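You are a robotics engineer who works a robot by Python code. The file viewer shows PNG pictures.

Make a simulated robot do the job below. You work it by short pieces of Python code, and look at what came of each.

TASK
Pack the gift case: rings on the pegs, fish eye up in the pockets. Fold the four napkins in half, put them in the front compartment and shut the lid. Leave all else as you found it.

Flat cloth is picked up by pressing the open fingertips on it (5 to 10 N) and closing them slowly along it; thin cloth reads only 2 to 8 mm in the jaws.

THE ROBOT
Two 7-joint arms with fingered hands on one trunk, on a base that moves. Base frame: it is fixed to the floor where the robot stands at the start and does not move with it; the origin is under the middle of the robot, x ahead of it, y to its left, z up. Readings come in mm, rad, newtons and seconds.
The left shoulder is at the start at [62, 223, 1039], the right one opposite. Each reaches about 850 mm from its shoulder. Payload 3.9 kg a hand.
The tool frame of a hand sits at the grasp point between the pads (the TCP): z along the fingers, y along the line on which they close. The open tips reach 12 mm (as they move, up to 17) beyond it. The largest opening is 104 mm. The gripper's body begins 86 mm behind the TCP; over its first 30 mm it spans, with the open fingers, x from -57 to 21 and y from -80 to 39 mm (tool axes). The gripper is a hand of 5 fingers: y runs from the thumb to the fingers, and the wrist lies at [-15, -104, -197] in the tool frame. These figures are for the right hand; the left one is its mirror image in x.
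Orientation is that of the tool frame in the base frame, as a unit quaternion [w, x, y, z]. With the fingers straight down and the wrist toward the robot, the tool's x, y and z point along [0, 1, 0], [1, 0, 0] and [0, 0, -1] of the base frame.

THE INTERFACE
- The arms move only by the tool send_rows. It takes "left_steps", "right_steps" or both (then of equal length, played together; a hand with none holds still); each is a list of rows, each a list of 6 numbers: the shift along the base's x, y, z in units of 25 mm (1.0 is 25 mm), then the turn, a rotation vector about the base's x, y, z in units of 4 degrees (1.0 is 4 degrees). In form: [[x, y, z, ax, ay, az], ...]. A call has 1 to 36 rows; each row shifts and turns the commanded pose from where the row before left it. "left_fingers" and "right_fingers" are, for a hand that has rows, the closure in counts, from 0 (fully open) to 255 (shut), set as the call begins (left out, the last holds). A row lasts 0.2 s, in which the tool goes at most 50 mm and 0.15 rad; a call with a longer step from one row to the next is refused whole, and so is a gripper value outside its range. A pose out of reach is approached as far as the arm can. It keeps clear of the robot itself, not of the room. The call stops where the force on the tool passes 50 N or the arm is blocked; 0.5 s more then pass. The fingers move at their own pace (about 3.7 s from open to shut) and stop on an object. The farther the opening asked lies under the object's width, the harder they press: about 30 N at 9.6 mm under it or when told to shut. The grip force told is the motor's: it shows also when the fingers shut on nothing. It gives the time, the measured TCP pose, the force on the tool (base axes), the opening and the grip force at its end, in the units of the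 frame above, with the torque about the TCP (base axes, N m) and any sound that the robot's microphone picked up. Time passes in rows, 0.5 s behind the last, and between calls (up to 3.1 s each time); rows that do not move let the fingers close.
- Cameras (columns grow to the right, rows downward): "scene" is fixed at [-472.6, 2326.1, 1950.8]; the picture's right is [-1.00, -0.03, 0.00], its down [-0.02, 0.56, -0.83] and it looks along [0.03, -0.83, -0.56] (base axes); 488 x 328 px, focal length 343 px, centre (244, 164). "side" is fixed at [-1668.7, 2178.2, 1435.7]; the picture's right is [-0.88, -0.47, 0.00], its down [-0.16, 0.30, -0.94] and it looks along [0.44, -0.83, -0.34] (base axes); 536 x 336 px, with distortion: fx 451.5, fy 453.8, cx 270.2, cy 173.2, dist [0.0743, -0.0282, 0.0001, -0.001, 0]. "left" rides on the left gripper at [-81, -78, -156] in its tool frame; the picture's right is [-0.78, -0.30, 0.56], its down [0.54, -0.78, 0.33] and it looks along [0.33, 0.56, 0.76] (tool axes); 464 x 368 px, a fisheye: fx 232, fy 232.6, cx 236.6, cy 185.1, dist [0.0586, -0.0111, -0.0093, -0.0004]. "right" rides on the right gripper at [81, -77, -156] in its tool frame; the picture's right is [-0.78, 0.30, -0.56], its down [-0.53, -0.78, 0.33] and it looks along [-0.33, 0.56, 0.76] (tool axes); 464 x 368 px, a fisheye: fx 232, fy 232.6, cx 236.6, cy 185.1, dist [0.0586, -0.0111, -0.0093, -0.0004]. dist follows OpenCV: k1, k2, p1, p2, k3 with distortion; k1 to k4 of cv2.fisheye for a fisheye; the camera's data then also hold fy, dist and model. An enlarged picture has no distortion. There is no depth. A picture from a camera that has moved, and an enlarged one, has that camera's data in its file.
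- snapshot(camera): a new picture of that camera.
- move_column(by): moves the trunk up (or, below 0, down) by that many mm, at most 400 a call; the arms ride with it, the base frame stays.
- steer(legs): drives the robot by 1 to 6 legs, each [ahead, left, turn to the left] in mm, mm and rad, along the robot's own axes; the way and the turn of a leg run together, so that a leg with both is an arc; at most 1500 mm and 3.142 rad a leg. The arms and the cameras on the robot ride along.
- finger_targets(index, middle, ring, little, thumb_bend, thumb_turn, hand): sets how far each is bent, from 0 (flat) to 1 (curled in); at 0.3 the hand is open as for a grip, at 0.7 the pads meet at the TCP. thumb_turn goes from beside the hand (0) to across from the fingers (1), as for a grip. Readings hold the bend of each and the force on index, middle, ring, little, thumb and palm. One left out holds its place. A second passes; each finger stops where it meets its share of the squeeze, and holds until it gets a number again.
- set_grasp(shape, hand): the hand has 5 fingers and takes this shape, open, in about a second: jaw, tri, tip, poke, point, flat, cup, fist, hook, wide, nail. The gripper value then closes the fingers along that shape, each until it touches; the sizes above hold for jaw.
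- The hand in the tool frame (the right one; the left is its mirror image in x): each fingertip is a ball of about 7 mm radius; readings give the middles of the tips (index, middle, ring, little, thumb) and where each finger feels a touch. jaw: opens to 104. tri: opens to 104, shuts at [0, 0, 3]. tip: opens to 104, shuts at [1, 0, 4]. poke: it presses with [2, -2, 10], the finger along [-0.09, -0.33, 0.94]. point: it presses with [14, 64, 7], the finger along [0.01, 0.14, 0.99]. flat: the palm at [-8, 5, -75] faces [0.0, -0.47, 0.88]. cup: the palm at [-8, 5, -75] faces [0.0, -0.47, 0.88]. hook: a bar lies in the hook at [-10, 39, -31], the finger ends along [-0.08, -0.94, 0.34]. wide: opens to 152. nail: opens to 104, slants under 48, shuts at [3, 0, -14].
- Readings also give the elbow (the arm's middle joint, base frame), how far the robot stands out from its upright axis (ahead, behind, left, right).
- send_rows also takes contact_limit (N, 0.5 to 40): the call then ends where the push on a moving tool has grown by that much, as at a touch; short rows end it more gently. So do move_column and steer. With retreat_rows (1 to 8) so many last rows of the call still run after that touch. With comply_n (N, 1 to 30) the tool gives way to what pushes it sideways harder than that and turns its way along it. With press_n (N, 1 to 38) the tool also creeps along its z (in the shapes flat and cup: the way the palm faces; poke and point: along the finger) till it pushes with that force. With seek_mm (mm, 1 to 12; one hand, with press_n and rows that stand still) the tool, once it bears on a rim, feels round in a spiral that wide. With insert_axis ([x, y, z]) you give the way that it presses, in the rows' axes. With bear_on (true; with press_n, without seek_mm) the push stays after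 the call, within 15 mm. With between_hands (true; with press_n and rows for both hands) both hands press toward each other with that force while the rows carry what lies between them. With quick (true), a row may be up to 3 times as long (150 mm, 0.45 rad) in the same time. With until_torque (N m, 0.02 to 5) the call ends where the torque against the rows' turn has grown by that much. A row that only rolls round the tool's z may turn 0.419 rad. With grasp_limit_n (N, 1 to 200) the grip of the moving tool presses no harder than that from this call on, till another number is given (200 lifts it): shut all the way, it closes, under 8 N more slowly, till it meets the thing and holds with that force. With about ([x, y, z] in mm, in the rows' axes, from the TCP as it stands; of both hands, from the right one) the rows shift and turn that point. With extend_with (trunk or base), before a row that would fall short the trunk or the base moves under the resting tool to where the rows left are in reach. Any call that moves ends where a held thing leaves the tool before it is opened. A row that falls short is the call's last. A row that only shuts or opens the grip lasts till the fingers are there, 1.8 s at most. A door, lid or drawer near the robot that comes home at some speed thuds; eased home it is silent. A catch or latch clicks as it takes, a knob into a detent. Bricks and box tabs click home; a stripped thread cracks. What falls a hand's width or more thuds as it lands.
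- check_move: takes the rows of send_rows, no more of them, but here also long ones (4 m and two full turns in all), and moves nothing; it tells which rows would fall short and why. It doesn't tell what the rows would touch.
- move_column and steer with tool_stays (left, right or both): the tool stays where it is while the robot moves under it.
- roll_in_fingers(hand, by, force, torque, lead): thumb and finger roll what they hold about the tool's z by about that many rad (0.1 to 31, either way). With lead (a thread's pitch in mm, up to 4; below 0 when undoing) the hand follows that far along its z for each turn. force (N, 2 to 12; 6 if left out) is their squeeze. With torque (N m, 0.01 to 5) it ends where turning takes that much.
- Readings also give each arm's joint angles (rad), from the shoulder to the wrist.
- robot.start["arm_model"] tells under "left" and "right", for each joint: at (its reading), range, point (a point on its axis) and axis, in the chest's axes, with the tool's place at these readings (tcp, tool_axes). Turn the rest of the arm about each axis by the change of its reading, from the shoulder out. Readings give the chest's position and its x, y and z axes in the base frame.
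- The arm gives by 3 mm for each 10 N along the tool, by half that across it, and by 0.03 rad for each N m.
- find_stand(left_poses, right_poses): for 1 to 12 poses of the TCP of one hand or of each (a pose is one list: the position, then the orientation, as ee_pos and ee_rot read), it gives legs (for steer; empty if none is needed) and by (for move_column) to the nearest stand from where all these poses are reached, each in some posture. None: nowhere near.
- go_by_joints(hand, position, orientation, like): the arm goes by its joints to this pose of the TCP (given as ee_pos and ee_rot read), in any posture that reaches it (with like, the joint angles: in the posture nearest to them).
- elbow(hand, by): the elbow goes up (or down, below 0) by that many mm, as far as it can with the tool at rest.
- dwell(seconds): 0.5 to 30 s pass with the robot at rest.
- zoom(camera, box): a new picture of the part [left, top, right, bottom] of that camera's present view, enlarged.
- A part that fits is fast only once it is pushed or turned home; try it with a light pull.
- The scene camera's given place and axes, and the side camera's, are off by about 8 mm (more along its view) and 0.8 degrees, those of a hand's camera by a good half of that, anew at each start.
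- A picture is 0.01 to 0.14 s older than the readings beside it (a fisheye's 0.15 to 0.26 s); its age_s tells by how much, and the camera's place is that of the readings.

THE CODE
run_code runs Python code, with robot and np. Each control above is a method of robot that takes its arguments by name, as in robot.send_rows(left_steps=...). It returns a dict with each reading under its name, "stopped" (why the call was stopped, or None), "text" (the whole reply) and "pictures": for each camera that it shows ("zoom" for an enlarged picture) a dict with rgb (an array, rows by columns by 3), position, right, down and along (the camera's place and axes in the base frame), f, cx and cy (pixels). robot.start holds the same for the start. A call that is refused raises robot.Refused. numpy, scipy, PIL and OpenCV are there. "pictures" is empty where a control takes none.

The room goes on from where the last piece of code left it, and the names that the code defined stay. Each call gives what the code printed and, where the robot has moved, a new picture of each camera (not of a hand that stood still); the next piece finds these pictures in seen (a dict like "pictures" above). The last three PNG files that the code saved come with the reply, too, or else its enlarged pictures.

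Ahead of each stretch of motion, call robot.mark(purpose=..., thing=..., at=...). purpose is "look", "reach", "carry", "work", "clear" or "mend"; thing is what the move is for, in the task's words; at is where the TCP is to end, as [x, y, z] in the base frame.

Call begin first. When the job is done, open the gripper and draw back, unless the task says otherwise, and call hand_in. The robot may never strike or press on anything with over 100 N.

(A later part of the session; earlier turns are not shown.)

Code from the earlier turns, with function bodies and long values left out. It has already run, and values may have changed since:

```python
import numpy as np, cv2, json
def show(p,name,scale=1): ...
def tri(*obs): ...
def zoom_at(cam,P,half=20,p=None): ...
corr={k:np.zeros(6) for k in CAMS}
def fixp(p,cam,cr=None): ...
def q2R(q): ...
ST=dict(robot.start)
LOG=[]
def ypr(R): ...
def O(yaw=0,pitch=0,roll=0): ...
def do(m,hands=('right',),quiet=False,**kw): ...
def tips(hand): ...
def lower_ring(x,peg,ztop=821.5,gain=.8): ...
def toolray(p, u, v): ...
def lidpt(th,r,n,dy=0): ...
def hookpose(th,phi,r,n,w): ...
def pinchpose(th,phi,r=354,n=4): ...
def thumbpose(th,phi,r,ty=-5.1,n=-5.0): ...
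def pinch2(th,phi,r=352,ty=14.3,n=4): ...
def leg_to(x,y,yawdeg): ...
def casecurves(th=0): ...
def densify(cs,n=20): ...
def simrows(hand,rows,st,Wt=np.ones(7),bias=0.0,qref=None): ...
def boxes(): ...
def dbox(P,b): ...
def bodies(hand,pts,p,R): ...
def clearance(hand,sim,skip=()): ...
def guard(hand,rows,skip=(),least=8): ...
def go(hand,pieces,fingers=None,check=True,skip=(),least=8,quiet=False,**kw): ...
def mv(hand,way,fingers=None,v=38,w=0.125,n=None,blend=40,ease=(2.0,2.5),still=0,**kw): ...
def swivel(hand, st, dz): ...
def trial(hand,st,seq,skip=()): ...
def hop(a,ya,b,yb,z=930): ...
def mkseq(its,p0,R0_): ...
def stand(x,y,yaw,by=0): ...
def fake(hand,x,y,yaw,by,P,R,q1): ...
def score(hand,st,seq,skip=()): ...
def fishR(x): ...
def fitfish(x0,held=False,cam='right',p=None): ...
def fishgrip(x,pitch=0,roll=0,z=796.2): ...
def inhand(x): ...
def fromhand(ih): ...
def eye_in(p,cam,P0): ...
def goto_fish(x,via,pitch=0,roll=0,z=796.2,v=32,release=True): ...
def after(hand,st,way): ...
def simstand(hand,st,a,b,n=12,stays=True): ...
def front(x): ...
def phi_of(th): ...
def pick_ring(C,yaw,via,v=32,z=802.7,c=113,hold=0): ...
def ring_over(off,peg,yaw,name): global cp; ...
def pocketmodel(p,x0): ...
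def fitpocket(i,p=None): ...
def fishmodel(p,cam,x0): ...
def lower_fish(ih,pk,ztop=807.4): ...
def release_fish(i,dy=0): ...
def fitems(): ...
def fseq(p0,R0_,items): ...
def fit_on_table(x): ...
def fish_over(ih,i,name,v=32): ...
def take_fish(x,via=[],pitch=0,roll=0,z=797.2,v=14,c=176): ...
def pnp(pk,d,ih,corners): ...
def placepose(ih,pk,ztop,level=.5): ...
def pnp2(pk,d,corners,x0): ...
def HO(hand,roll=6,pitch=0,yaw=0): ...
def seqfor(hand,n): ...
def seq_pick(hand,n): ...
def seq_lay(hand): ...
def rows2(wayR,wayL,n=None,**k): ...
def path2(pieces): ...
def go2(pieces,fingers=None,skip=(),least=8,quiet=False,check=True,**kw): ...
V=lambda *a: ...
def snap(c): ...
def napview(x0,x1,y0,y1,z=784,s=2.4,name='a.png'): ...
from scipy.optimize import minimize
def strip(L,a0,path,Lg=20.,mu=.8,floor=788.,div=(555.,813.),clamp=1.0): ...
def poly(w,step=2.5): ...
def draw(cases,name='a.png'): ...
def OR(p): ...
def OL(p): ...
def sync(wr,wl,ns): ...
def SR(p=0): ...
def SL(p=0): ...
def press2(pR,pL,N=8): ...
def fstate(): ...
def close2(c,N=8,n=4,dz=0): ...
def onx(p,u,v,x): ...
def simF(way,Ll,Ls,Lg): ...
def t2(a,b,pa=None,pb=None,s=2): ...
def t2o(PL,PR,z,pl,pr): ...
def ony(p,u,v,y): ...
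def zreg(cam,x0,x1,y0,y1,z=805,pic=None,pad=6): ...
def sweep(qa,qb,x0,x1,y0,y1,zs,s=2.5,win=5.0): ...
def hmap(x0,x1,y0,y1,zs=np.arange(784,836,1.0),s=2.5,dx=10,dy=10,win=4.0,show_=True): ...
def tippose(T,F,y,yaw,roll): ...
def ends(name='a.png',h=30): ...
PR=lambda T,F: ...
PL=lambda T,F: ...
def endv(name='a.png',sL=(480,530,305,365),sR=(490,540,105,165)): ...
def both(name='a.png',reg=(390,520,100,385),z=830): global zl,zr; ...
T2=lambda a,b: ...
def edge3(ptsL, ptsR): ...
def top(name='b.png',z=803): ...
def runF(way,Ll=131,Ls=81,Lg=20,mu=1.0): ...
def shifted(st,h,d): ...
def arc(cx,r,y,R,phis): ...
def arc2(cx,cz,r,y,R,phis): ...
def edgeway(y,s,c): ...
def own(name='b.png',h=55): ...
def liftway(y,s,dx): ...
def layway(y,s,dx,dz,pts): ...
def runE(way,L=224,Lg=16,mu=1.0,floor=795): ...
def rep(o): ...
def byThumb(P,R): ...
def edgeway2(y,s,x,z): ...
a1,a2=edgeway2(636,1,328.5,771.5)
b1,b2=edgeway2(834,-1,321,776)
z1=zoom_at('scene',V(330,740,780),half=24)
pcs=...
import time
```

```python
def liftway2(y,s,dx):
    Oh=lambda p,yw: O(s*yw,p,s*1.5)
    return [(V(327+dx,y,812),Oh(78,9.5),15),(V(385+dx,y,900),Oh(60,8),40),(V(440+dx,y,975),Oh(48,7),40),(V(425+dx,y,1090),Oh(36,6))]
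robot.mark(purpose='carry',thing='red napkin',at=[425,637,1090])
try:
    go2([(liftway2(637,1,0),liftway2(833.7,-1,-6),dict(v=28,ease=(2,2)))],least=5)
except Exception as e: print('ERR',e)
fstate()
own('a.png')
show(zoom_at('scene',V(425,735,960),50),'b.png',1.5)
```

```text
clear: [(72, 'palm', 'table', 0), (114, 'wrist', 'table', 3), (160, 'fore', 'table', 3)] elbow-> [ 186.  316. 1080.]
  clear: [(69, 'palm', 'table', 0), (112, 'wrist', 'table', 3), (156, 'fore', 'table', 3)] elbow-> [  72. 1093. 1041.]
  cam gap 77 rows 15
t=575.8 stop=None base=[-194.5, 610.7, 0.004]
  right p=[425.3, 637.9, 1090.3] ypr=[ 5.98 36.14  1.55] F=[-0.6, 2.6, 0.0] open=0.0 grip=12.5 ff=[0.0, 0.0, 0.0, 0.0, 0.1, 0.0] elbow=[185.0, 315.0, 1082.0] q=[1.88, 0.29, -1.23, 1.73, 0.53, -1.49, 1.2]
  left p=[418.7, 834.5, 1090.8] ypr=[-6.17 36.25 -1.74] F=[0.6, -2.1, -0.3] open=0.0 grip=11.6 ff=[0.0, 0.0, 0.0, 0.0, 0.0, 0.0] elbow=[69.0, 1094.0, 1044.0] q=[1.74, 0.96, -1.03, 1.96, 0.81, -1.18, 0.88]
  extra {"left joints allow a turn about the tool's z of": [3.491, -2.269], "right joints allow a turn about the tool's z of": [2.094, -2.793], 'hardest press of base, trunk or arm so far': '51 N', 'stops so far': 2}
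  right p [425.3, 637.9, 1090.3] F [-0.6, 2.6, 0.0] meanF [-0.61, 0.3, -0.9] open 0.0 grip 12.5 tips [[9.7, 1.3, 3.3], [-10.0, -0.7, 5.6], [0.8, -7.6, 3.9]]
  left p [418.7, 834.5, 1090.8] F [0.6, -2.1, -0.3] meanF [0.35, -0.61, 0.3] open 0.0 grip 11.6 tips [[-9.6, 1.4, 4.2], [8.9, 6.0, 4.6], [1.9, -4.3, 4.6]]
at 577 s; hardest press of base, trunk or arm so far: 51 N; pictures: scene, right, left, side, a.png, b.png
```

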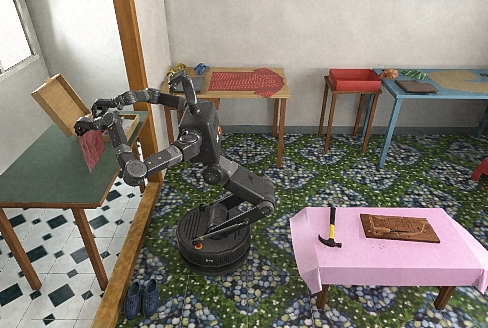

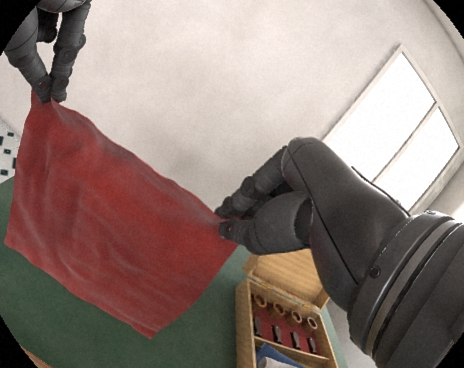

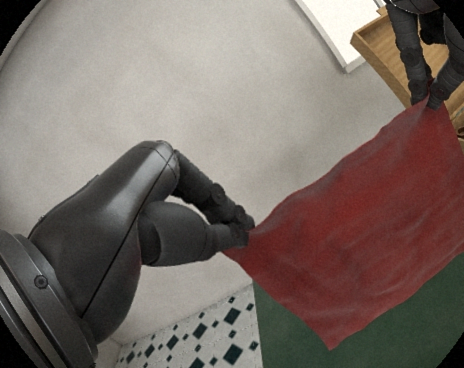

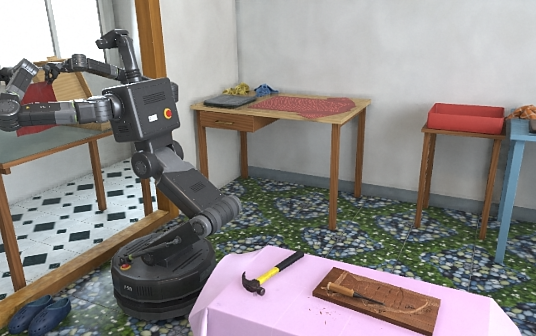

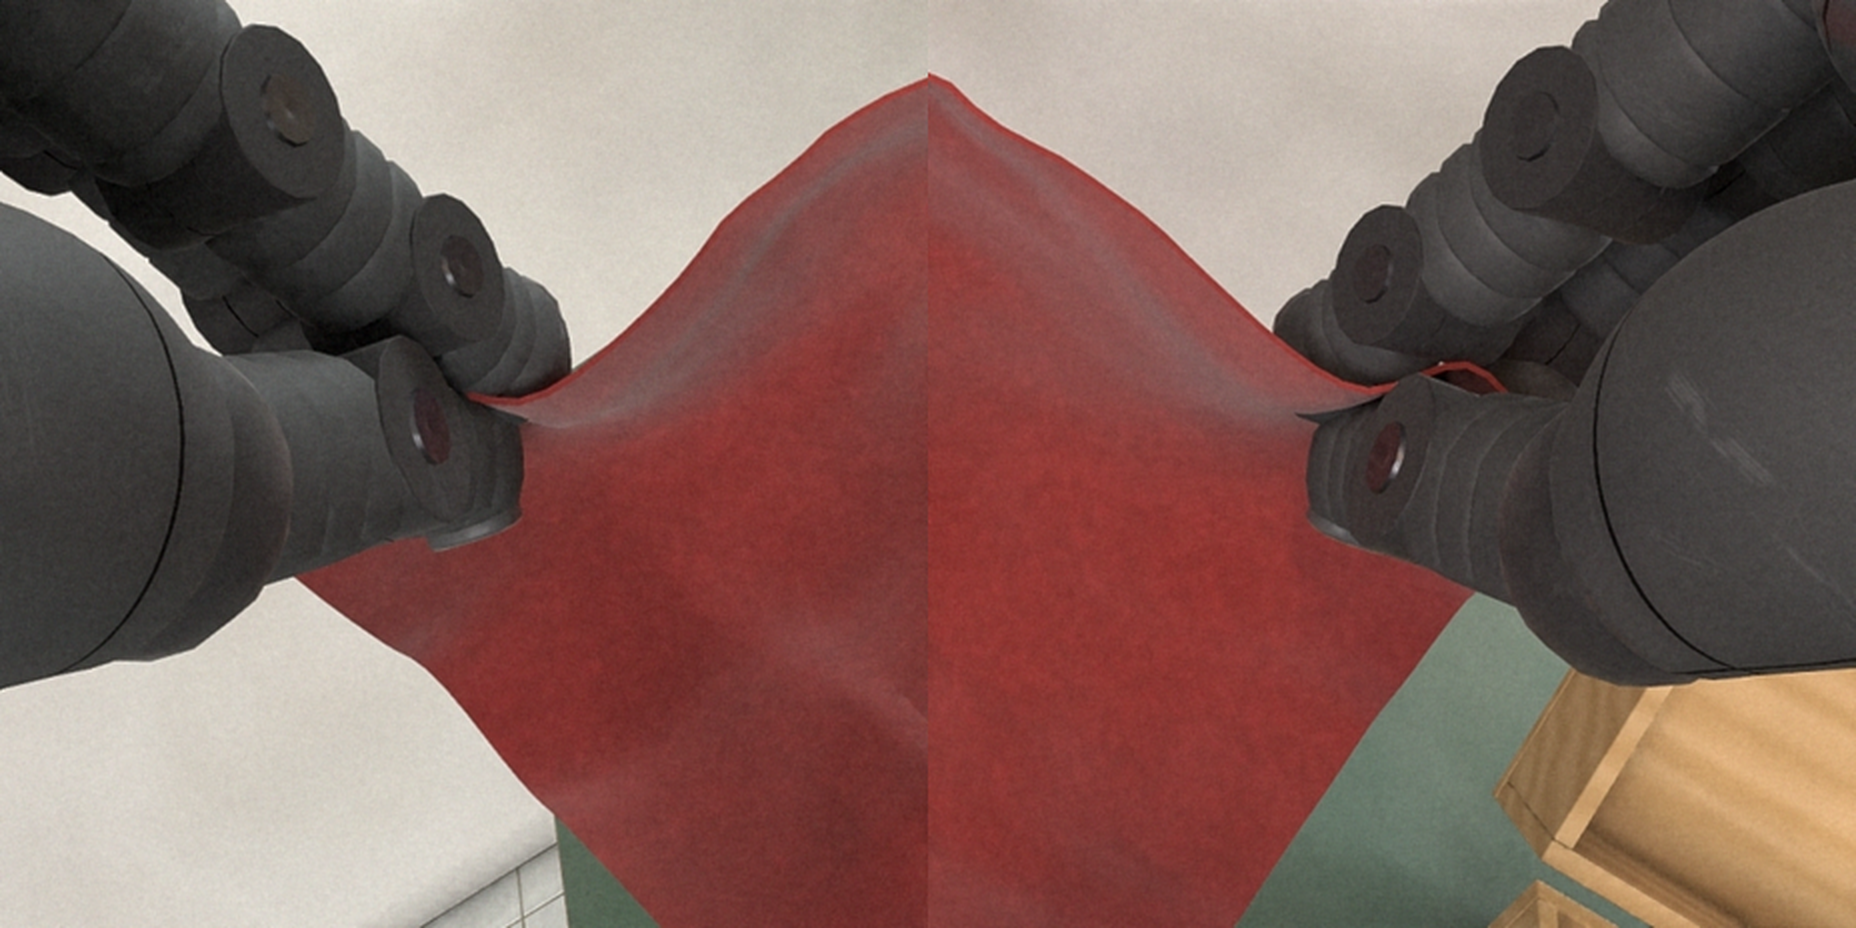

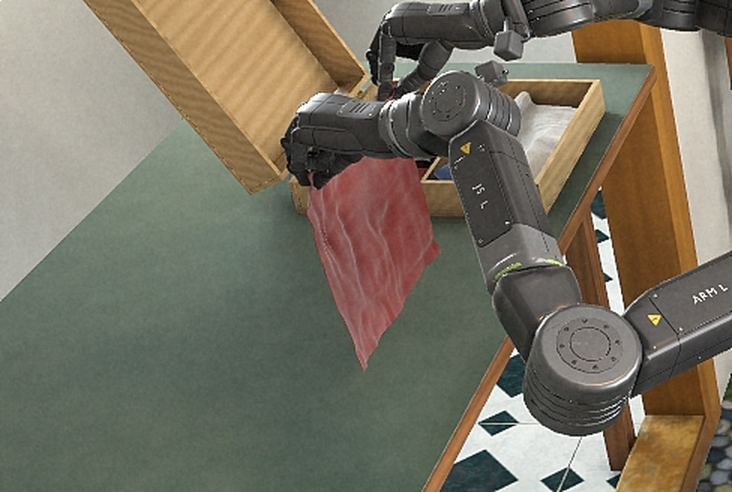

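```python
ql,qr=fixp(snap('left'),'left'),fixp(snap('right'),'right')
show(np.hstack([ql['rgb'],qr['rgb']]),'a.png',2)
zs=zoom_at('scene',V(425,735,930),25); show(zs,'b.png',1.5); print(zs['rgb'].shape)
print(list(corr.keys()))
for i,(m,kw,r) in enumerate(LOG[-32:]):
    print(len(LOG)-32+i,m,{k:(v if not k.endswith('steps') else len(v)) for k,v in kw.items()},r['t'],r['robot x, y, heading'],r['right_ee_pos'],ypr(q2R(r['right_ee_rot'])),r['left_ee_pos'],r['right_elbow'])
```

```text
(328, 488, 3)
['left', 'right', 'scene', 'side']
173 send_rows {'right_steps': 11, 'left_steps': 11} 486.7 [-116.5, 379.2, -0.003] [453.7, 132.2, 908.6] [ 4.94 -0.01  1.54] [450.5, 335.2, 902.1] [151.0, -94.0, 991.0]
174 send_rows {'right_steps': 15, 'left_steps': 15} 490.5 [-116.5, 379.2, -0.003] [504.2, 130.9, 821.1] [ 4.78 -0.02  1.54] [491.1, 333.4, 813.4] [163.0, -74.0, 954.0]
175 send_rows {'right_steps': 6, 'left_steps': 6} 492.2 [-116.5, 379.2, -0.003] [517.6, 131.0, 814.1] [ 5.23 12.26  1.4 ] [506.2, 334.2, 808.5] [140.0, -88.0, 941.0]
176 send_rows {'right_steps': 10, 'left_steps': 10} 494.7 [-116.5, 379.2, -0.003] [454.4, 131.0, 979.6] [5.15 3.07 1.4 ] [447.8, 334.2, 980.6] [162.0, -88.0, 1018.0]
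177 steer {'legs': [[-80, 0, 0]]} 496.5 [-191.6, 386.3, -0.004] [375.5, 131.3, 979.3] [5.15 3.07 1.4 ] [369.0, 334.6, 979.6] [83.0, -88.0, 1018.0]
178 send_rows {'right_steps': 15, 'left_steps': 15} 501.1 [-191.6, 386.3, -0.004] [469.9, 134.2, 824.3] [4.94 0.14 1.37] [467.7, 337.0, 820.1] [111.0, -47.0, 958.0]
179 send_rows {'right_steps': 9, 'left_steps': 9} 503.3 [-191.6, 386.3, -0.004] [424.8, 137.6, 990.3] [4.67 2.82 1.51] [418.4, 341.0, 993.1] [114.0, -59.0, 1025.0]
180 steer {'legs': [[0, 215, 0]]} 505.5 [-196.1, 600.6, -0.004] [425.0, 354.8, 990.4] [4.67 2.81 1.35] [419.6, 558.4, 992.8] [113.0, 158.0, 1026.0]
181 send_rows {'right_steps': 7, 'left_steps': 7} 508.1 [-196.1, 600.7, -0.004] [334.9, 479.2, 974.7] [4.99 2.82 1.5 ] [328.6, 682.8, 979.1] [143.0, 197.0, 1019.0]
182 send_rows {'right_steps': 14, 'left_steps': 14} 511.8 [-196.1, 600.7, -0.004] [433.0, 480.3, 807.0] [5.1  0.23 1.61] [431.7, 682.7, 806.8] [142.0, 219.0, 946.0]
183 send_rows {'right_steps': 3, 'left_steps': 3} 512.8 [-196.1, 600.7, -0.004] [444.2, 480.3, 804.2] [5.1  0.23 1.61] [448.6, 683.4, 804.3] [145.0, 225.0, 945.0]
184 send_rows {'right_steps': 7, 'left_steps': 7, 'right_fingers': 170, 'left_fingers': 170} 514.9 [-196.1, 600.7, -0.004] [440.4, 477.2, 850.0] [5.64 9.91 1.55] [441.7, 685.2, 850.0] [135.0, 204.0, 951.0]
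185 send_rows {'right_steps': 15, 'left_steps': 15} 518.1 [-196.2, 600.7, -0.004] [330.8, 484.1, 775.4] [ 9.21 79.94  2.02] [325.5, 681.9, 774.9] [-4.0, 174.0, 812.0]
186 send_rows {'right_steps': 9, 'left_steps': 9, 'right_fingers': 255, 'left_fingers': 255} 520.4 [-196.2, 600.7, -0.004] [332.3, 484.2, 783.5] [12.54 79.66 -0.84] [325.3, 681.8, 784.0] [-3.0, 171.0, 816.0]
187 send_rows {'right_steps': 15, 'left_steps': 15} 524.4 [-196.2, 600.7, -0.004] [425.6, 484.3, 1090.1] [ 5.85 36.29  1.41] [420.4, 681.5, 1089.9] [142.0, 195.0, 1037.0]
188 steer {'legs': [[0, -215, 0]]} 528.4 [-196.0, 382.7, -0.008] [424.1, 266.9, 1089.9] [ 5.73 36.39  1.53] [419.4, 465.1, 1089.8] [140.0, -22.0, 1036.0]
189 send_rows {'right_steps': 20, 'left_steps': 20} 533.1 [-196.0, 382.7, -0.008] [527.8, 129.3, 907.6] [ 5.52 20.14  1.82] [527.8, 326.3, 904.3] [109.1, -53.0, 977.0]
190 send_rows {'right_steps': 9, 'left_steps': 9} 535.5 [-196.0, 382.7, -0.008] [421.1, 129.1, 843.2] [5.34 9.97 1.33] [424.4, 327.1, 841.9] [59.0, -96.0, 964.0]
191 send_rows {'right_steps': 17, 'left_steps': 17} 539.4 [-196.0, 382.7, -0.008] [446.4, 128.2, 827.7] [ 5.63 11.78  1.54] [450.4, 325.4, 826.1] [66.0, -86.0, 953.0]
192 send_rows {'right_steps': 13, 'left_steps': 13, 'right_fingers': 196, 'left_fingers': 196} 543.1 [-196.0, 382.7, -0.008] [464.8, 125.7, 905.5] [ 5.68 -0.09  1.47] [465.4, 328.3, 905.3] [116.0, -51.0, 1001.0]
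193 send_rows {'right_steps': 10, 'left_steps': 10} 546.3 [-196.0, 382.7, -0.008] [440.0, 472.9, 904.2] [4.9  3.22 1.4 ] [444.2, 674.4, 904.9] [195.0, 179.0, 1018.0]
194 steer {'legs': [[262.9695082589317, 298.2129432462573, 0.006925238102414513]]} 553.4 [61.3, 675.0, -0.001] [696.2, 767.5, 904.9] [5.48 3.23 1.39] [700.0, 968.0, 905.0] [454.0, 471.0, 1018.0]
195 send_rows {'right_steps': 7, 'left_steps': 7} 555.2 [61.3, 675.0, -0.001] [716.0, 767.2, 798.1] [5.02 0.39 1.44] [720.8, 967.5, 797.8] [451.0, 478.0, 995.0]
196 send_rows {'right_steps': 5, 'left_steps': 5, 'press_n': 4, 'insert_axis': [0, 0, -1], 'bear_on': True} 556.7 [61.3, 675.0, -0.001] [716.7, 767.1, 792.6] [ 4.94 -0.02  1.38] [720.9, 968.3, 791.5] [450.0, 481.0, 991.0]
197 steer {'legs': [[-257.2938909976199, -60.02619341956701, 0.00020360378421700764]]} 558.9 [-194.2, 610.7, 0.004] [457.6, 708.6, 792.7] [ 5.19 -0.34  1.4 ] [462.3, 909.5, 791.8] [193.0, 422.0, 992.0]
198 send_rows {'right_steps': 6, 'left_steps': 6} 560.8 [-194.5, 610.7, 0.004] [456.0, 707.1, 797.8] [ 5.31 12.09  1.39] [476.5, 909.3, 797.7] [193.0, 394.0, 982.0]
199 send_rows {'right_steps': 10, 'left_steps': 10, 'press_n': 4, 'insert_axis': [0, 0, -1], 'bear_on': True} 563.3 [-194.5, 610.7, 0.004] [391.9, 630.2, 797.2] [ 4.62 12.1   1.79] [392.1, 832.7, 795.7] [178.0, 301.0, 971.0]
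200 send_rows {'right_steps': 6, 'left_steps': 6, 'press_n': 4, 'insert_axis': [0, 0, -1]} 565.1 [-194.5, 610.7, 0.004] [354.3, 628.5, 793.8] [ 4.98 -3.1   1.35] [347.5, 831.4, 792.7] [181.0, 308.0, 977.0]
201 send_rows {'right_steps': 4, 'left_steps': 4} 566.4 [-194.5, 610.7, 0.004] [358.7, 636.2, 827.9] [ 6.03 11.8   1.66] [353.0, 835.4, 828.1] [179.0, 299.0, 981.0]
202 send_rows {'right_steps': 15, 'left_steps': 15, 'right_fingers': 152, 'left_fingers': 152} 569.7 [-194.5, 610.7, 0.004] [327.7, 636.6, 771.5] [10.83 80.14 -0.52] [321.1, 834.1, 776.4] [120.0, 313.0, 841.0]
203 send_rows {'right_steps': 10, 'left_steps': 10, 'right_fingers': 255, 'left_fingers': 255} 572.2 [-194.5, 610.7, 0.004] [325.2, 636.9, 784.2] [ 8.37 80.06  2.41] [319.4, 833.7, 783.5] [122.0, 308.0, 845.0]
204 send_rows {'right_steps': 15, 'left_steps': 15} 575.8 [-194.5, 610.7, 0.004] [425.3, 637.9, 1090.3] [ 5.98 36.14  1.55] [418.7, 834.5, 1090.8] [185.0, 315.0, 1082.0]
at 577 s; hardest press of base, trunk or arm so far: 51 N; pictures: a.png, b.png
```

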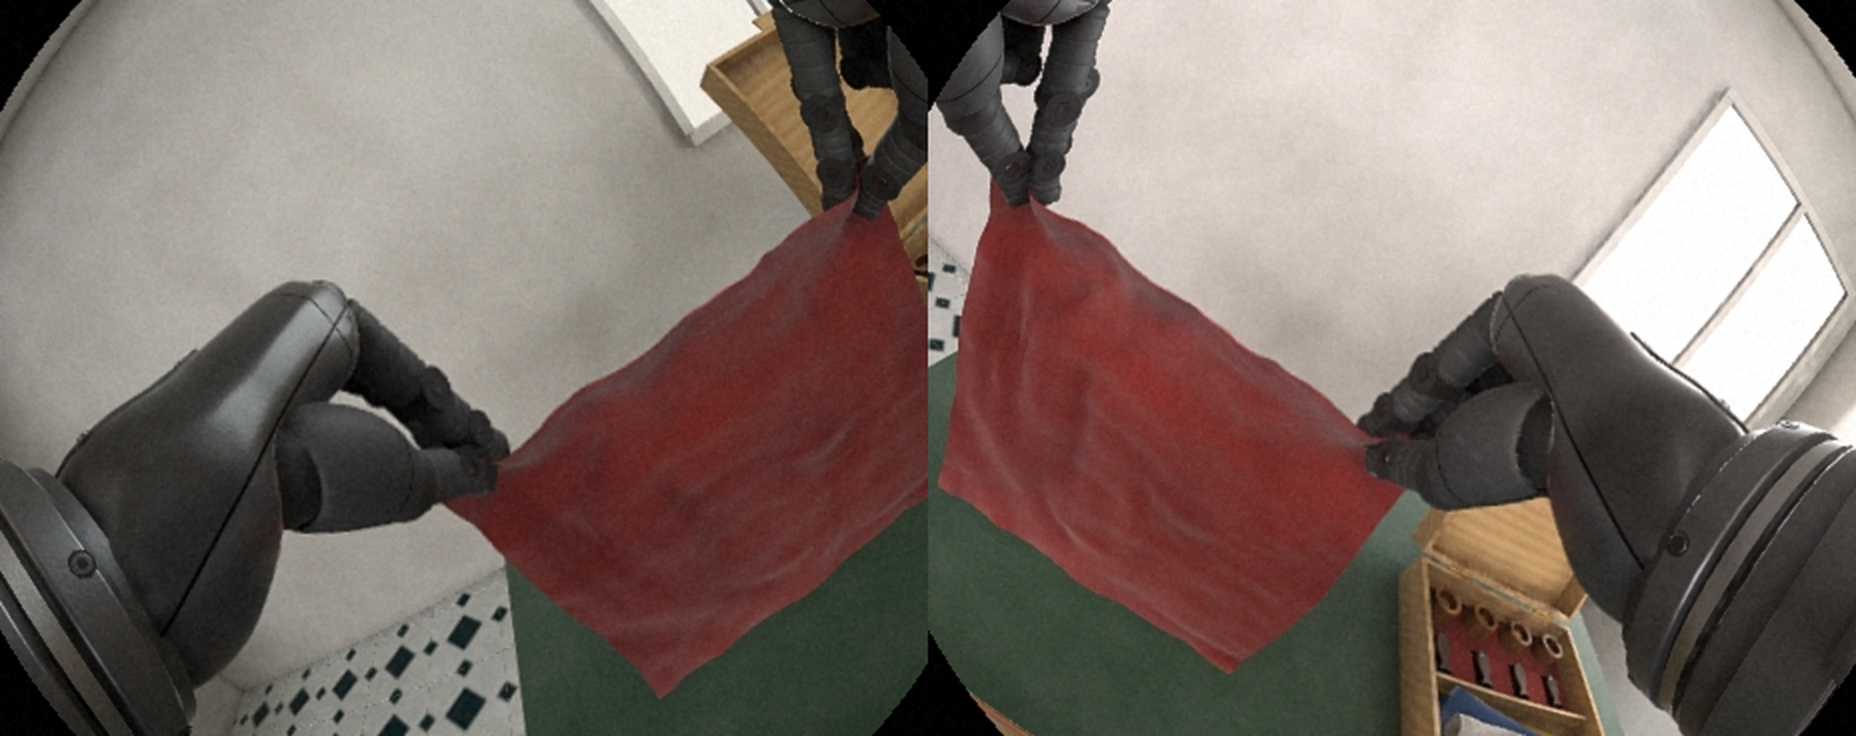

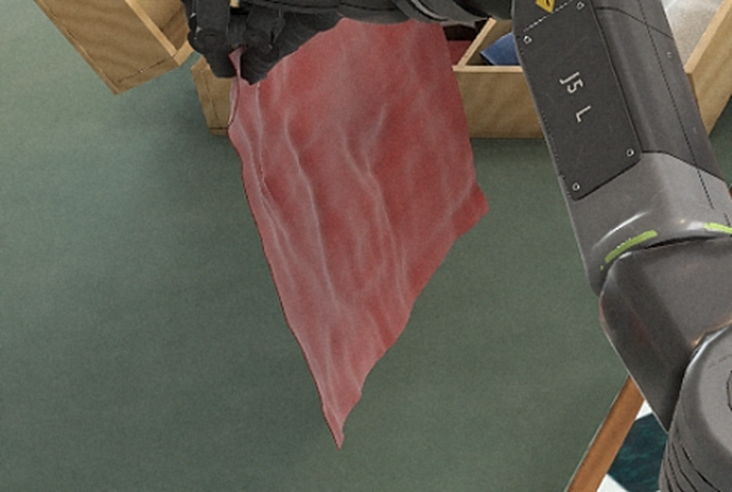

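```python
zf=fixp(zs,'scene')
BL=tri((ql,660/2,698/2),(qr,(939-928)/2,486/2)); print('BL hands',BL)
BL2=tri((ql,660/2,698/2),(qr,(939-928)/2,486/2),(zf,339/1.5,449/1.5)); print('BL all',BL2)
BR=tri((qr,(1229-928)/2,674/2),(zf,488/1.5,208/1.5)); print('BR',BR)
```

```text
BL hands (array([427.86, 857.14, 851.27]), [0.8, 0.8])
BL all (array([426.66, 856.46, 852.67]), [0.5, 1.2, 0.9])
BR (array([434.56, 609.41, 856.46]), [0.1, 0.1])
at 577 s; hardest press of base, trunk or arm so far: 51 N; pictures: none, as the robot has not moved
```

```python
from scipy.interpolate import PchipInterpolator as PC
def strip2(L,path,prof,Lg=17.,mu=1.0,n=30,wall=(396.,830.6),div=(552.,817.)):
    # node0 = TCP; th = angle from straight down, + toward +x ; prof(x)= floor height
    ds=L/n; B=Lg**3; K=60.; dprof=prof.derivative()
    def pos(th,P): return np.c_[P[0]+np.cumsum(ds*np.sin(th)),P[1]-np.cumsum(ds*np.cos(th))]
    out=[]; Xp=None; Nn=np.zeros(n)
    for P in path:
        t0=np.radians(P[2])
        if Xp is None: th=t0*np.exp(-np.arange(n)/2.)
        for it in range(3):
            def E(th):
                X=pos(th,P); d=np.diff(np.r_[t0,th]); w=np.r_[2,np.ones(n-1)]
                g=np.zeros((n,2)); m=np.r_[np.ones(n-1),.5]*ds
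                e=.5*B/ds*(w*d*d).sum()+(m*(X[:,1]-790)).sum(); g[:,1]+=m
                f=prof(X[:,0]); df=dprof(X[:,0])
                pen=np.maximum(f-X[:,1],0); e+=.5*K*(pen**2).sum(); g[:,1]-=K*pen; g[:,0]+=K*pen*df
                px=wall[0]-X[:,0]; pz=wall[1]-X[:,1]; ins=(px>0)&(pz>0); ax=ins&(px<pz); az=ins&~ax
                e+=.5*K*((px[ax]**2).sum()+(pz[az]**2).sum()); g[ax,0]-=K*px[ax]; g[az,1]-=K*pz[az]
                if Xp is not None:
                    dx=X[:,0]-Xp[:,0]; s=np.sqrt(dx*dx+.003); e+=(mu*Nn*s).sum(); g[:,0]+=mu*Nn*dx/s
                G=np.cumsum(g[::-1],0)[::-1]; gt=ds*(G[:,0]*np.cos(th)+G[:,1]*np.sin(th)); wd=B/ds*w*d; gt+=wd-np.r_[wd[1:],0]
                return e,gt
            th=minimize(E,th,jac=True,method='BFGS',options=dict(gtol=1e-2,maxiter=300)).x
            X=pos(th,P); Nn=.5*Nn+.5*K*np.maximum(prof(X[:,0])-X[:,1],0)*(1+dprof(X[:,0])**2)
        Xp=X; out.append(np.vstack([P[:2],X]))
    return out
profR=PC([300,396,420,440,468,485,498,508,518,526,545,551,556,700],[800,800,802,799,797,806,822,827,822,803,801,812,818,818])
profL=PC([300,396,420,440,468,485,498,508,518,526,545,551,556,700],[800,800,802,799,796,801,811,815,812,806,810,814,818,818])
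def draw2(cases,name='a.png'):
    ims=[]
    for sets in cases:
        im=np.full((400,460,3),255,np.uint8); f=lambda X:np.c_[(X[:,0]-370)*2.2,(960-X[:,1])*2.2].astype(np.int32)
        cv2.polylines(im,[f(np.array([[388,831],[396,831],[396,786],[552,786],[552,817],[558,817]]))],False,(0,0,0),1)
        for (o,pr),c in zip(sets,[(220,0,0),(0,0,220)]):
            xs=np.arange(396,553,1.); cv2.polylines(im,[f(np.c_[xs,pr(xs)])],False,(150,150,150),1)
            for X in o[::14]: cv2.polylines(im,[f(X)],False,tuple(int(255-(255-v)*.35) for v in c),1,cv2.LINE_AA)
            cv2.polylines(im,[f(o[-1])],False,c,1,cv2.LINE_AA)
        cv2.putText(im,' '.join('edge %.0f fold %.0f'%(o[-1][-1,0],o[-1][:,0].min()) for o,pr in sets),(5,15),0,.5,(0,0,0)); ims.append(im)
    show(np.vstack([np.hstack(ims[i:i+3]) for i in range(0,len(ims),3)]),name)
t0=time.time(); cases=[]
for xt in (518,526,534):
    way=[(xt,1075,10),(xt,1048,10),(xt-55,985,12),(xt-112,922,10),(xt-70,880,-2),(xt-32,846,-10)]
    cases.append([(strip2(235,poly(way,4),profR),profR),(strip2(239,poly(way,4),profL),profL)])
draw2(cases); print(time.time()-t0)
```

```text
13.568068027496338
at 577 s; hardest press of base, trunk or arm so far: 51 N; pictures: a.png
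```

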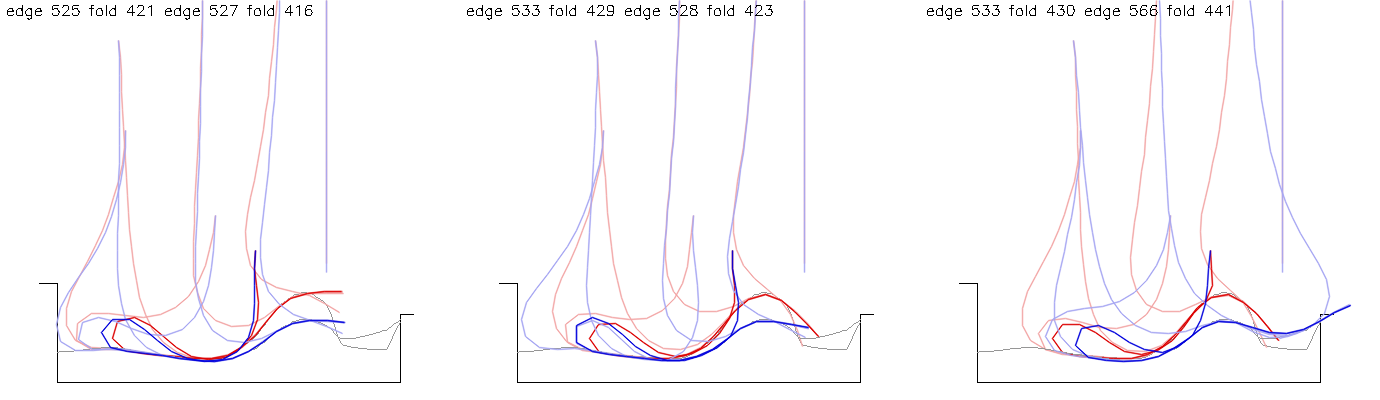

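```python
def layway2(y,s,dx,dz,pts,yw=8,rl=2.5):
    return [(V(x+dx,y,z+dz),O(s*yw,p,s*rl),b) for x,z,p,b in pts]
for p in (36,15,0,-12):
    a=V(0,0,0)+O(8,p,2.5)@[81,-77,-160]; b=V(0,196.6,0)+O(-8,p,-2.5)@[-81,-78,-160]; print(p,np.linalg.norm(a-b).round())
for bx in (-116,-150):
    d=np.array([bx+194.5,383-610.7,0]); print('base',bx)
    for h,y,s in(('right',138,1),('left',334.6,-1)):
        st=shifted(ST,h,d)
        trial(h,st,[('over',layway2(y,s,0,0,[(535,1080,15,30)])),('out',layway2(y,s,0,0,[(520,1050,12,20),(465,988,12,30),(408,922,10,0)])),('back',layway2(y,s,0,0,[(450,880,-2,20),(490,846,-10,10),(500,842,-12,0)])),('push',layway2(y,s,0,0,[(522,846,-8,10),(525,880,0,10),(500,930,5,0)]))])
cases=[]
for xo,zo,end in ((408,922,[(450,880,-2),(490,846,-10),(500,842,-12)]),(412,915,[(450,878,-2),(488,846,-10),(498,841,-12)]),(404,930,[(450,882,-2),(490,846,-10),(506,841,-12)])):
    way=[(535,1080,15),(520,1050,12),(465,988,12),(xo,zo,10)]+end
    cases.append([(strip2(235,poly(way,4),profR),profR),(strip2(239,poly(way,4),profL),profL)])
draw2(cases)
```

```text
36 94.0
15 83.0
0 72.0
-12 62.0
base -116
  over    err  0 [1.86, 0.79, -1.04, 1.49, 1.17, -1.37, 0.51] [ 190.  -58. 1070.] [(96, 'fore', 'post', 11), (102, 'elbow', 'post', 5)]
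  out     err  0 [1.53, 1.17, -1.08, 2.14, 1.07, -1.25, 0.85] [  93. -131. 1013.] [(96, 'fore', 'post', 0), (120, 'elbow', 'post', 0)]
  back    err  0 [1.56, 0.78, -1.2, 1.46, 1.23, -1.38, 0.51] [192. -54. 997.] [(64, 'palm', 'case', 6), (86, 'fore', 'post', 6)]
  push    err  0 [1.62, 0.91, -1.12, 1.7, 1.14, -1.29, 0.62] [ 164.  -85. 1016.] [(66, 'palm', 'case', 0), (84, 'fore', 'post', 1)]
  over    err  0 [1.96, 0.09, -1.17, 1.23, 0.9, -1.46, 0.92] [ 267.  623. 1109.] [(238, 'elbow', 'table', 3), (250, 'upper', 'table', 3)]
  out     err  0 [1.69, 0.24, -1.31, 1.87, 0.77, -1.64, 1.35] [ 270.  670. 1021.] [(150, 'palm', 'case', 8), (181, 'elbow', 'table', 8)]
  back    err  0 [1.64, 0.07, -1.3, 1.15, 1.03, -1.46, 0.9] [ 274.  613. 1003.] [(64, 'palm', 'case', 6), (114, 'palm', 'table', 6)]
  push    err  0 [1.74, 0.17, -1.29, 1.44, 0.88, -1.46, 1.07] [ 274.  645. 1035.] [(66, 'palm', 'case', 0), (116, 'palm', 'table', 0)]
base -150
  over    err  0 [1.87, 0.72, -1.06, 1.33, 1.16, -1.32, 0.43] [ 172.  -38. 1076.] [(107, 'fore', 'post', 11), (131, 'elbow', 'post', 5)]
  out     err  0 [1.54, 1.09, -1.1, 2.01, 1.06, -1.23, 0.79] [  81. -120. 1010.] [(107, 'fore', 'post', 0), (142, 'elbow', 'post', 0)]
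  back    err  0 [1.59, 0.69, -1.21, 1.27, 1.23, -1.35, 0.42] [ 178.  -31. 1000.] [(64, 'palm', 'case', 6), (101, 'fore', 'post', 6)]
  push    err  0 [1.64, 0.84, -1.14, 1.55, 1.14, -1.25, 0.55] [ 149.  -67. 1018.] [(66, 'palm', 'case', 0), (99, 'fore', 'post', 2)]
  over    err  0 [1.96, 0.04, -1.17, 1.05, 0.9, -1.37, 0.82] [ 233.  604. 1111.] [(252, 'elbow', 'table', 4), (264, 'upper', 'table', 4)]
  out     err  0 [1.69, 0.23, -1.3, 1.75, 0.76, -1.57, 1.27] [ 236.  667. 1020.] [(150, 'palm', 'case', 8), (191, 'elbow', 'table', 8)]
  back    err  0 [1.66, -0.01, -1.28, 0.92, 1.04, -1.39, 0.77] [ 240.  587. 1010.] [(64, 'palm', 'case', 6), (114, 'palm', 'table', 6)]
  push    err  0 [1.75, 0.12, -1.29, 1.27, 0.89, -1.38, 0.98] [ 241.  631. 1039.] [(66, 'palm', 'case', 0), (116, 'palm', 'table', 0)]
at 577 s; hardest press of base, trunk or arm so far: 51 N; pictures: a.png
```

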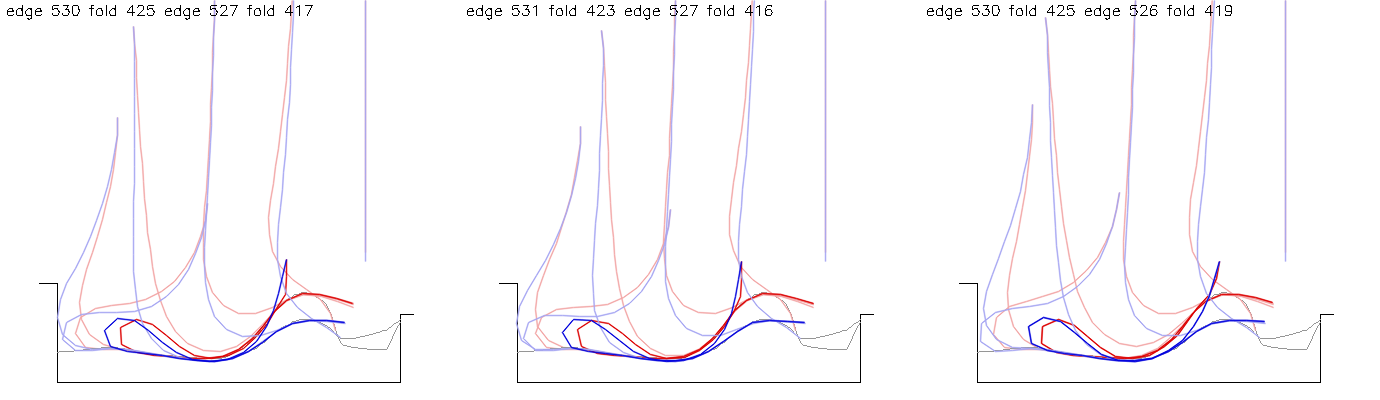

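```python
robot.mark(purpose='carry',thing='red napkin',at=[535,138,1080])
do('steer',hands=('right','left'),legs=[leg_to(-125,383,0)])
try:
    go2([(layway2(138,1,0,0,[(535,1082,15,0)]),layway2(334.6,-1,0,4,[(535,1082,15,0)]),dict(v=28,ease=(2.5,3)))],least=5)
except Exception as e: print('ERR',e)
ql,qr=fixp(snap('left'),'left'),fixp(snap('right'),'right')
show(np.hstack([ql['rgb'],qr['rgb']]),'a.png',2)
zs=zoom_at('scene',V(500,235,900),25); show(zs,'b.png',1.5)
```

```text
t=579.7 stop=None base=[-126.4, 389.6, -0.002]
  right p=[494.7, 405.5, 1089.8] ypr=[ 5.63 36.21  1.57] F=[-0.4, 2.5, 0.0] open=0.0 grip=12.5 ff=[0.1, 0.1, 0.1, 0.1, 0.0, 0.0] elbow=[253.0, 84.0, 1081.0] q=[1.87, 0.29, -1.23, 1.73, 0.52, -1.49, 1.2]
  left p=[489.3, 602.0, 1090.1] ypr=[-6.46 36.07 -1.65] F=[0.2, -2.1, 0.2] open=0.0 grip=11.5 ff=[0.1, 0.0, 0.0, 0.0, 0.0, 0.1] elbow=[140.0, 864.0, 1043.0] q=[1.74, 0.96, -1.03, 1.96, 0.81, -1.18, 0.88]
  extra {'hardest press of base, trunk or arm so far': '51 N', 'stops so far': 2}
  clear: [(99, 'fore', 'post', 12), (109, 'elbow', 'post', 5), (121, 'upper', 'post', 5)] elbow-> [ 186.  -53. 1073.]
  clear: [(243, 'elbow', 'table', 3), (255, 'upper', 'table', 3), (265, 'fore', 'table', 3)] elbow-> [ 258.  617. 1113.]
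  cam gap 78 rows 13
t=583.0 stop=None base=[-126.4, 389.5, -0.002]
  right p=[535.1, 136.7, 1081.3] ypr=[ 8.07 15.19  2.69] F=[-0.4, 2.7, 0.3] open=0.0 grip=11.7 ff=[0.1, 0.1, 0.0, 0.0, 0.0, 0.1] elbow=[183.0, -53.0, 1073.0] q=[1.86, 0.76, -1.03, 1.45, 1.16, -1.36, 0.48]
  left p=[534.5, 332.1, 1086.0] ypr=[-8.04 15.39 -2.27] F=[0.5, -2.0, 0.2] open=0.0 grip=12.1 ff=[0.1, 0.1, 0.0, 0.0, 0.1, 0.0] elbow=[256.0, 617.0, 1114.0] q=[1.97, 0.09, -1.17, 1.19, 0.9, -1.44, 0.89]
  extra {"left joints allow a turn about the tool's z of": [1.396, -1.047], "right joints allow a turn about the tool's z of": [2.094, -1.396], 'hardest press of base, trunk or arm so far': '51 N', 'stops so far': 2}
at 583 s; hardest press of base, trunk or arm so far: 51 N; pictures: scene, right, left, side, a.png, b.png
```

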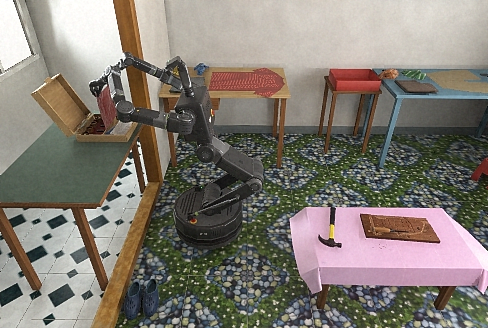

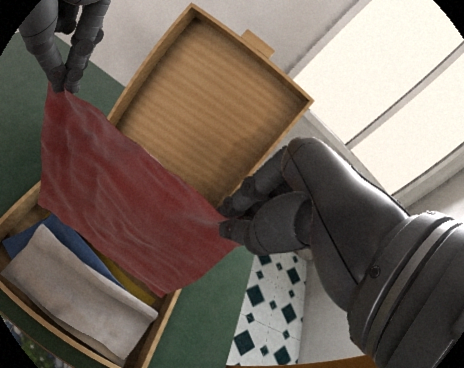

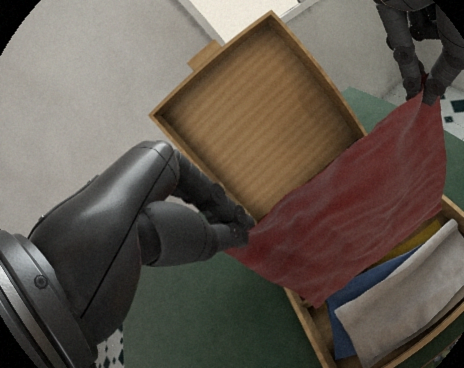

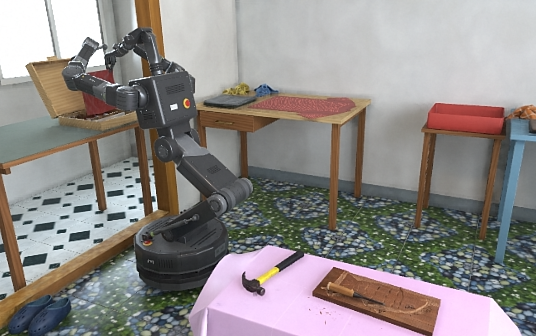

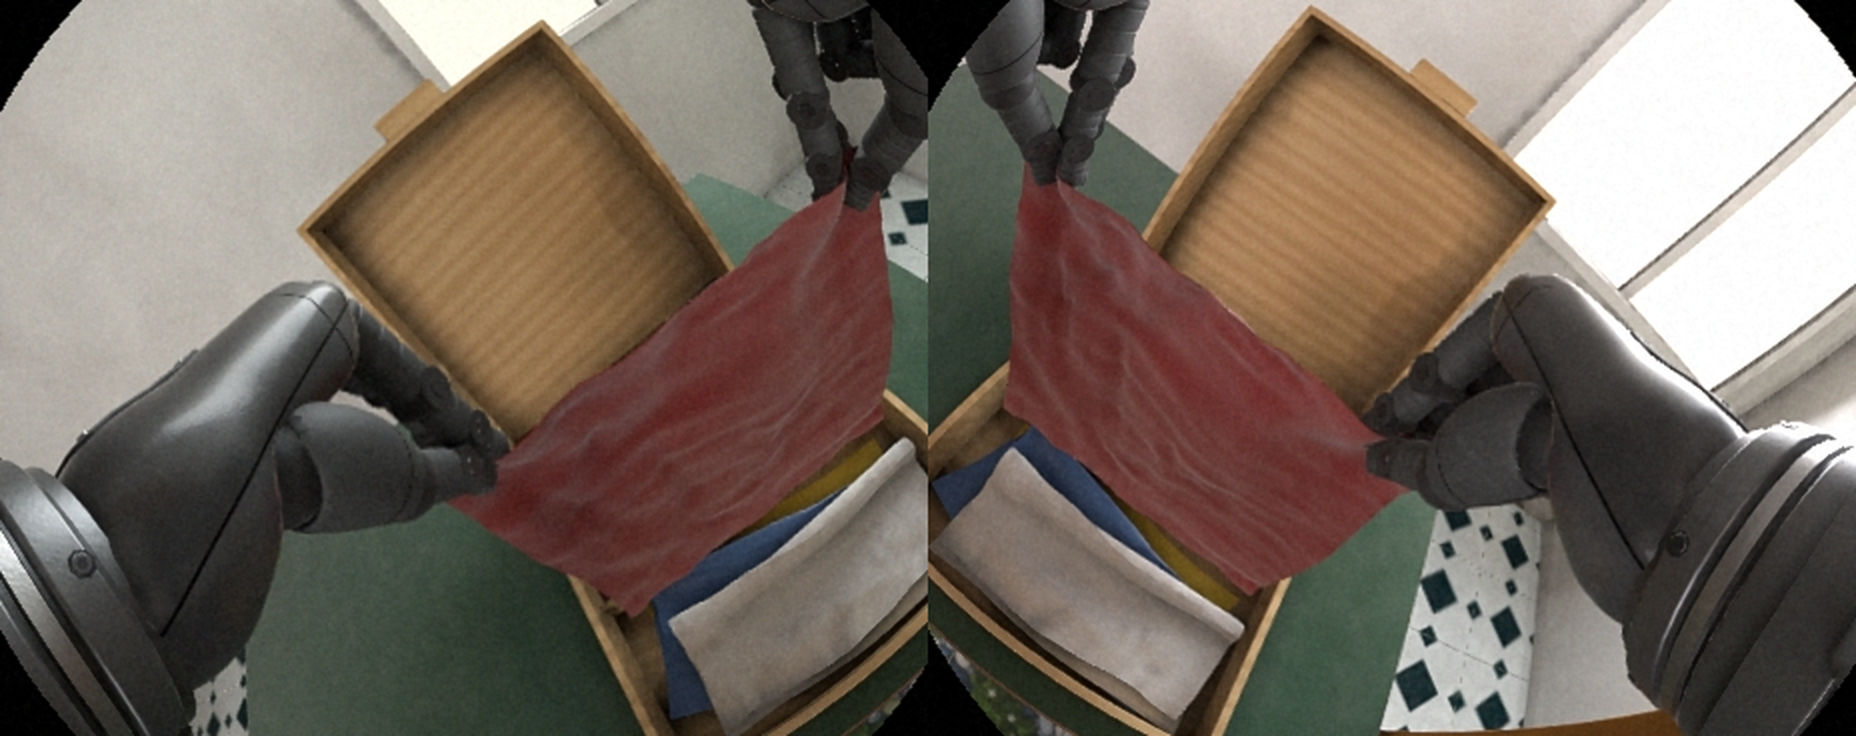

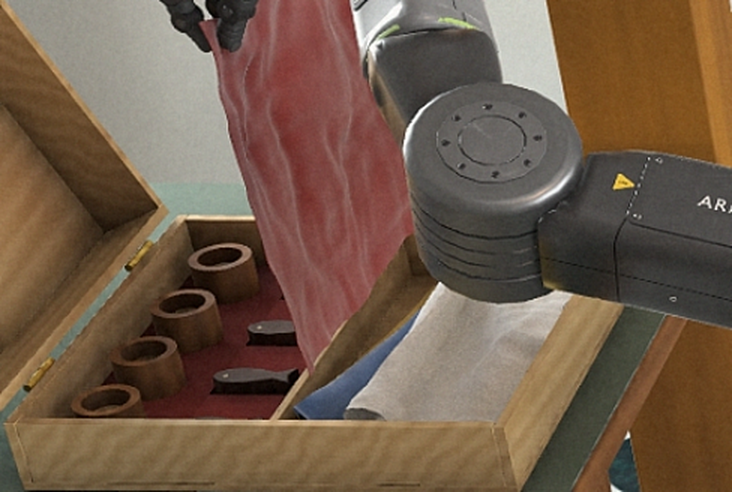

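```python
print('BL',T2((632,617),(1004,408))); print('BR',T2((884,420),(1250,597)))
print('white fold L',T2((669,622),(1012,447))); print('white fold R',T2((908,437),(1243,630)))
qa,qb,H,C=hmap(400,530,90,370,dx=10,dy=20)
```

```text
BL (array([527.43, 360.82, 842.18]), [0.4, 0.4])
BR (array([527.68, 109.72, 845.57]), [0.2, 0.2])
white fold L (array([514.68, 341.07, 817.17]), [0.1, 0.1])
white fold R (array([506.48,  98.2 , 827.93]), [1.3, 1.3])
  x\y  365   345   325   305   285   265   245   225   205   185   165   145   125   105 
  525  794?  791   789   786   791   785   784   835   789   785   787   786   786   786 
  515  787   809?  812   803   804   803   793   794   798   805   801   803   800   793 
  505  788   810?  814   811   810   811   811   811   814   814   830   784   829   818 
  495  823?  808   812   808?  796   791   790   791   790   791   792   794   796   799 
  485  787?  797   794?  793   792   790   788   789   790   790   792   794   796   797 
  475  789?  790   794   792   793   791   790   790   790   790   794   796   797   797 
  465  795?  790   793   792   794   794   792   792   794   795   798   798   799   797 
  455  793?  790   792   793   798   799   798   800   800   800   799   799   799   798 
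  445  792   789   793   794   800   804   804   804   804   802   800   798   799   798 
  435  815   788   792   792   798   803   803   805   805   803   800   798   799   797 
  425  819?  787   791   789   794   799   801   806   804   802   799   799   799   796 
  415  806   785   788   787   787   797   799   804   800   796   795   794   796   789 
  405  789?  784   784   784   784   784   784   784   790   784   784   784   784   788
at 583 s; hardest press of base, trunk or arm so far: 51 N; pictures: 1334_zoom.png, 1336_zoom.png
```

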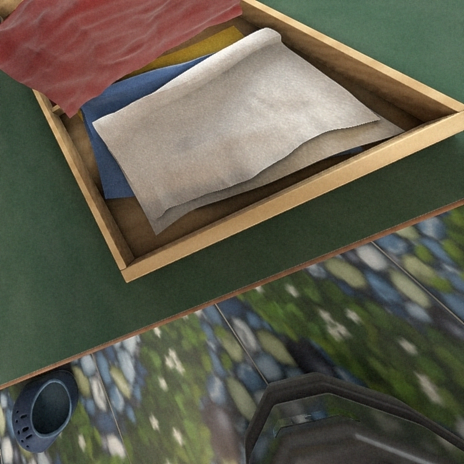

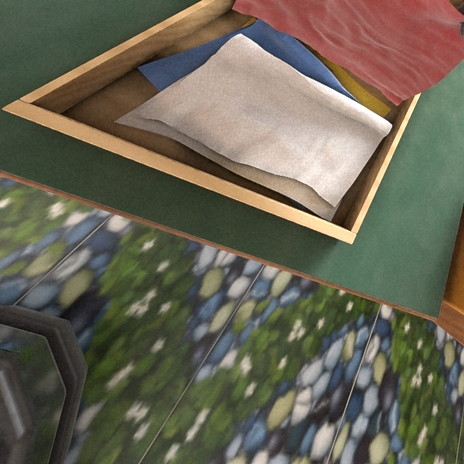

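```python
robot.mark(purpose='work',thing='red napkin',at=[414,138,916])
pts=[(523,1052,13,20),(468,988,13,30),(414,917,12,0)]
try:
    go2([(layway2(137,1,0,0,pts),layway2(333,-1,0,3,pts),dict(v=19,ease=(2,2)))],least=5)
except Exception as e: print('ERR',e)
ql,qr=fixp(snap('left'),'left'),fixp(snap('right'),'right')
show(np.hstack([ql['rgb'],qr['rgb']]),'a.png',2)
zs=zoom_at('scene',V(470,235,840),20); show(zs,'b.png',2)
```

```text
clear: [(97, 'fore', 'post', 0), (124, 'elbow', 'post', 0), (136, 'upper', 'post', 0)] elbow-> [  90. -132. 1006.]
  clear: [(148, 'palm', 'case', 12), (181, 'elbow', 'table', 12), (185, 'wrist', 'case', 12)] elbow-> [ 260.  670. 1018.]
  cam gap 80 rows 13
t=586.1 stop=None base=[-126.4, 389.5, -0.002]
  right p=[413.7, 136.8, 917.1] ypr=[ 8.09 11.96  2.17] F=[-0.1, 3.5, 0.4] open=0.0 grip=11.9 ff=[0.0, 0.0, 0.0, 0.0, 0.0, 0.0] elbow=[87.0, -129.0, 1007.0] q=[1.5, 1.14, -1.08, 2.11, 1.01, -1.22, 0.84]
  left p=[413.5, 333.0, 919.7] ypr=[-7.96 11.82 -2.69] F=[0.4, -2.9, 0.3] open=0.0 grip=12.1 ff=[0.0, 0.0, 0.0, 0.0, 0.1, 0.0] elbow=[257.0, 671.0, 1015.0] q=[1.67, 0.26, -1.3, 1.85, 0.72, -1.61, 1.32]
  extra {"left joints allow a turn about the tool's z of": [3.665, -2.094], "right joints allow a turn about the tool's z of": [2.269, -3.491], 'hardest press of base, trunk or arm so far': '51 N', 'stops so far': 2}
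at 586 s; hardest press of base, trunk or arm so far: 51 N; pictures: scene, right, left, side, a.png, b.png
```

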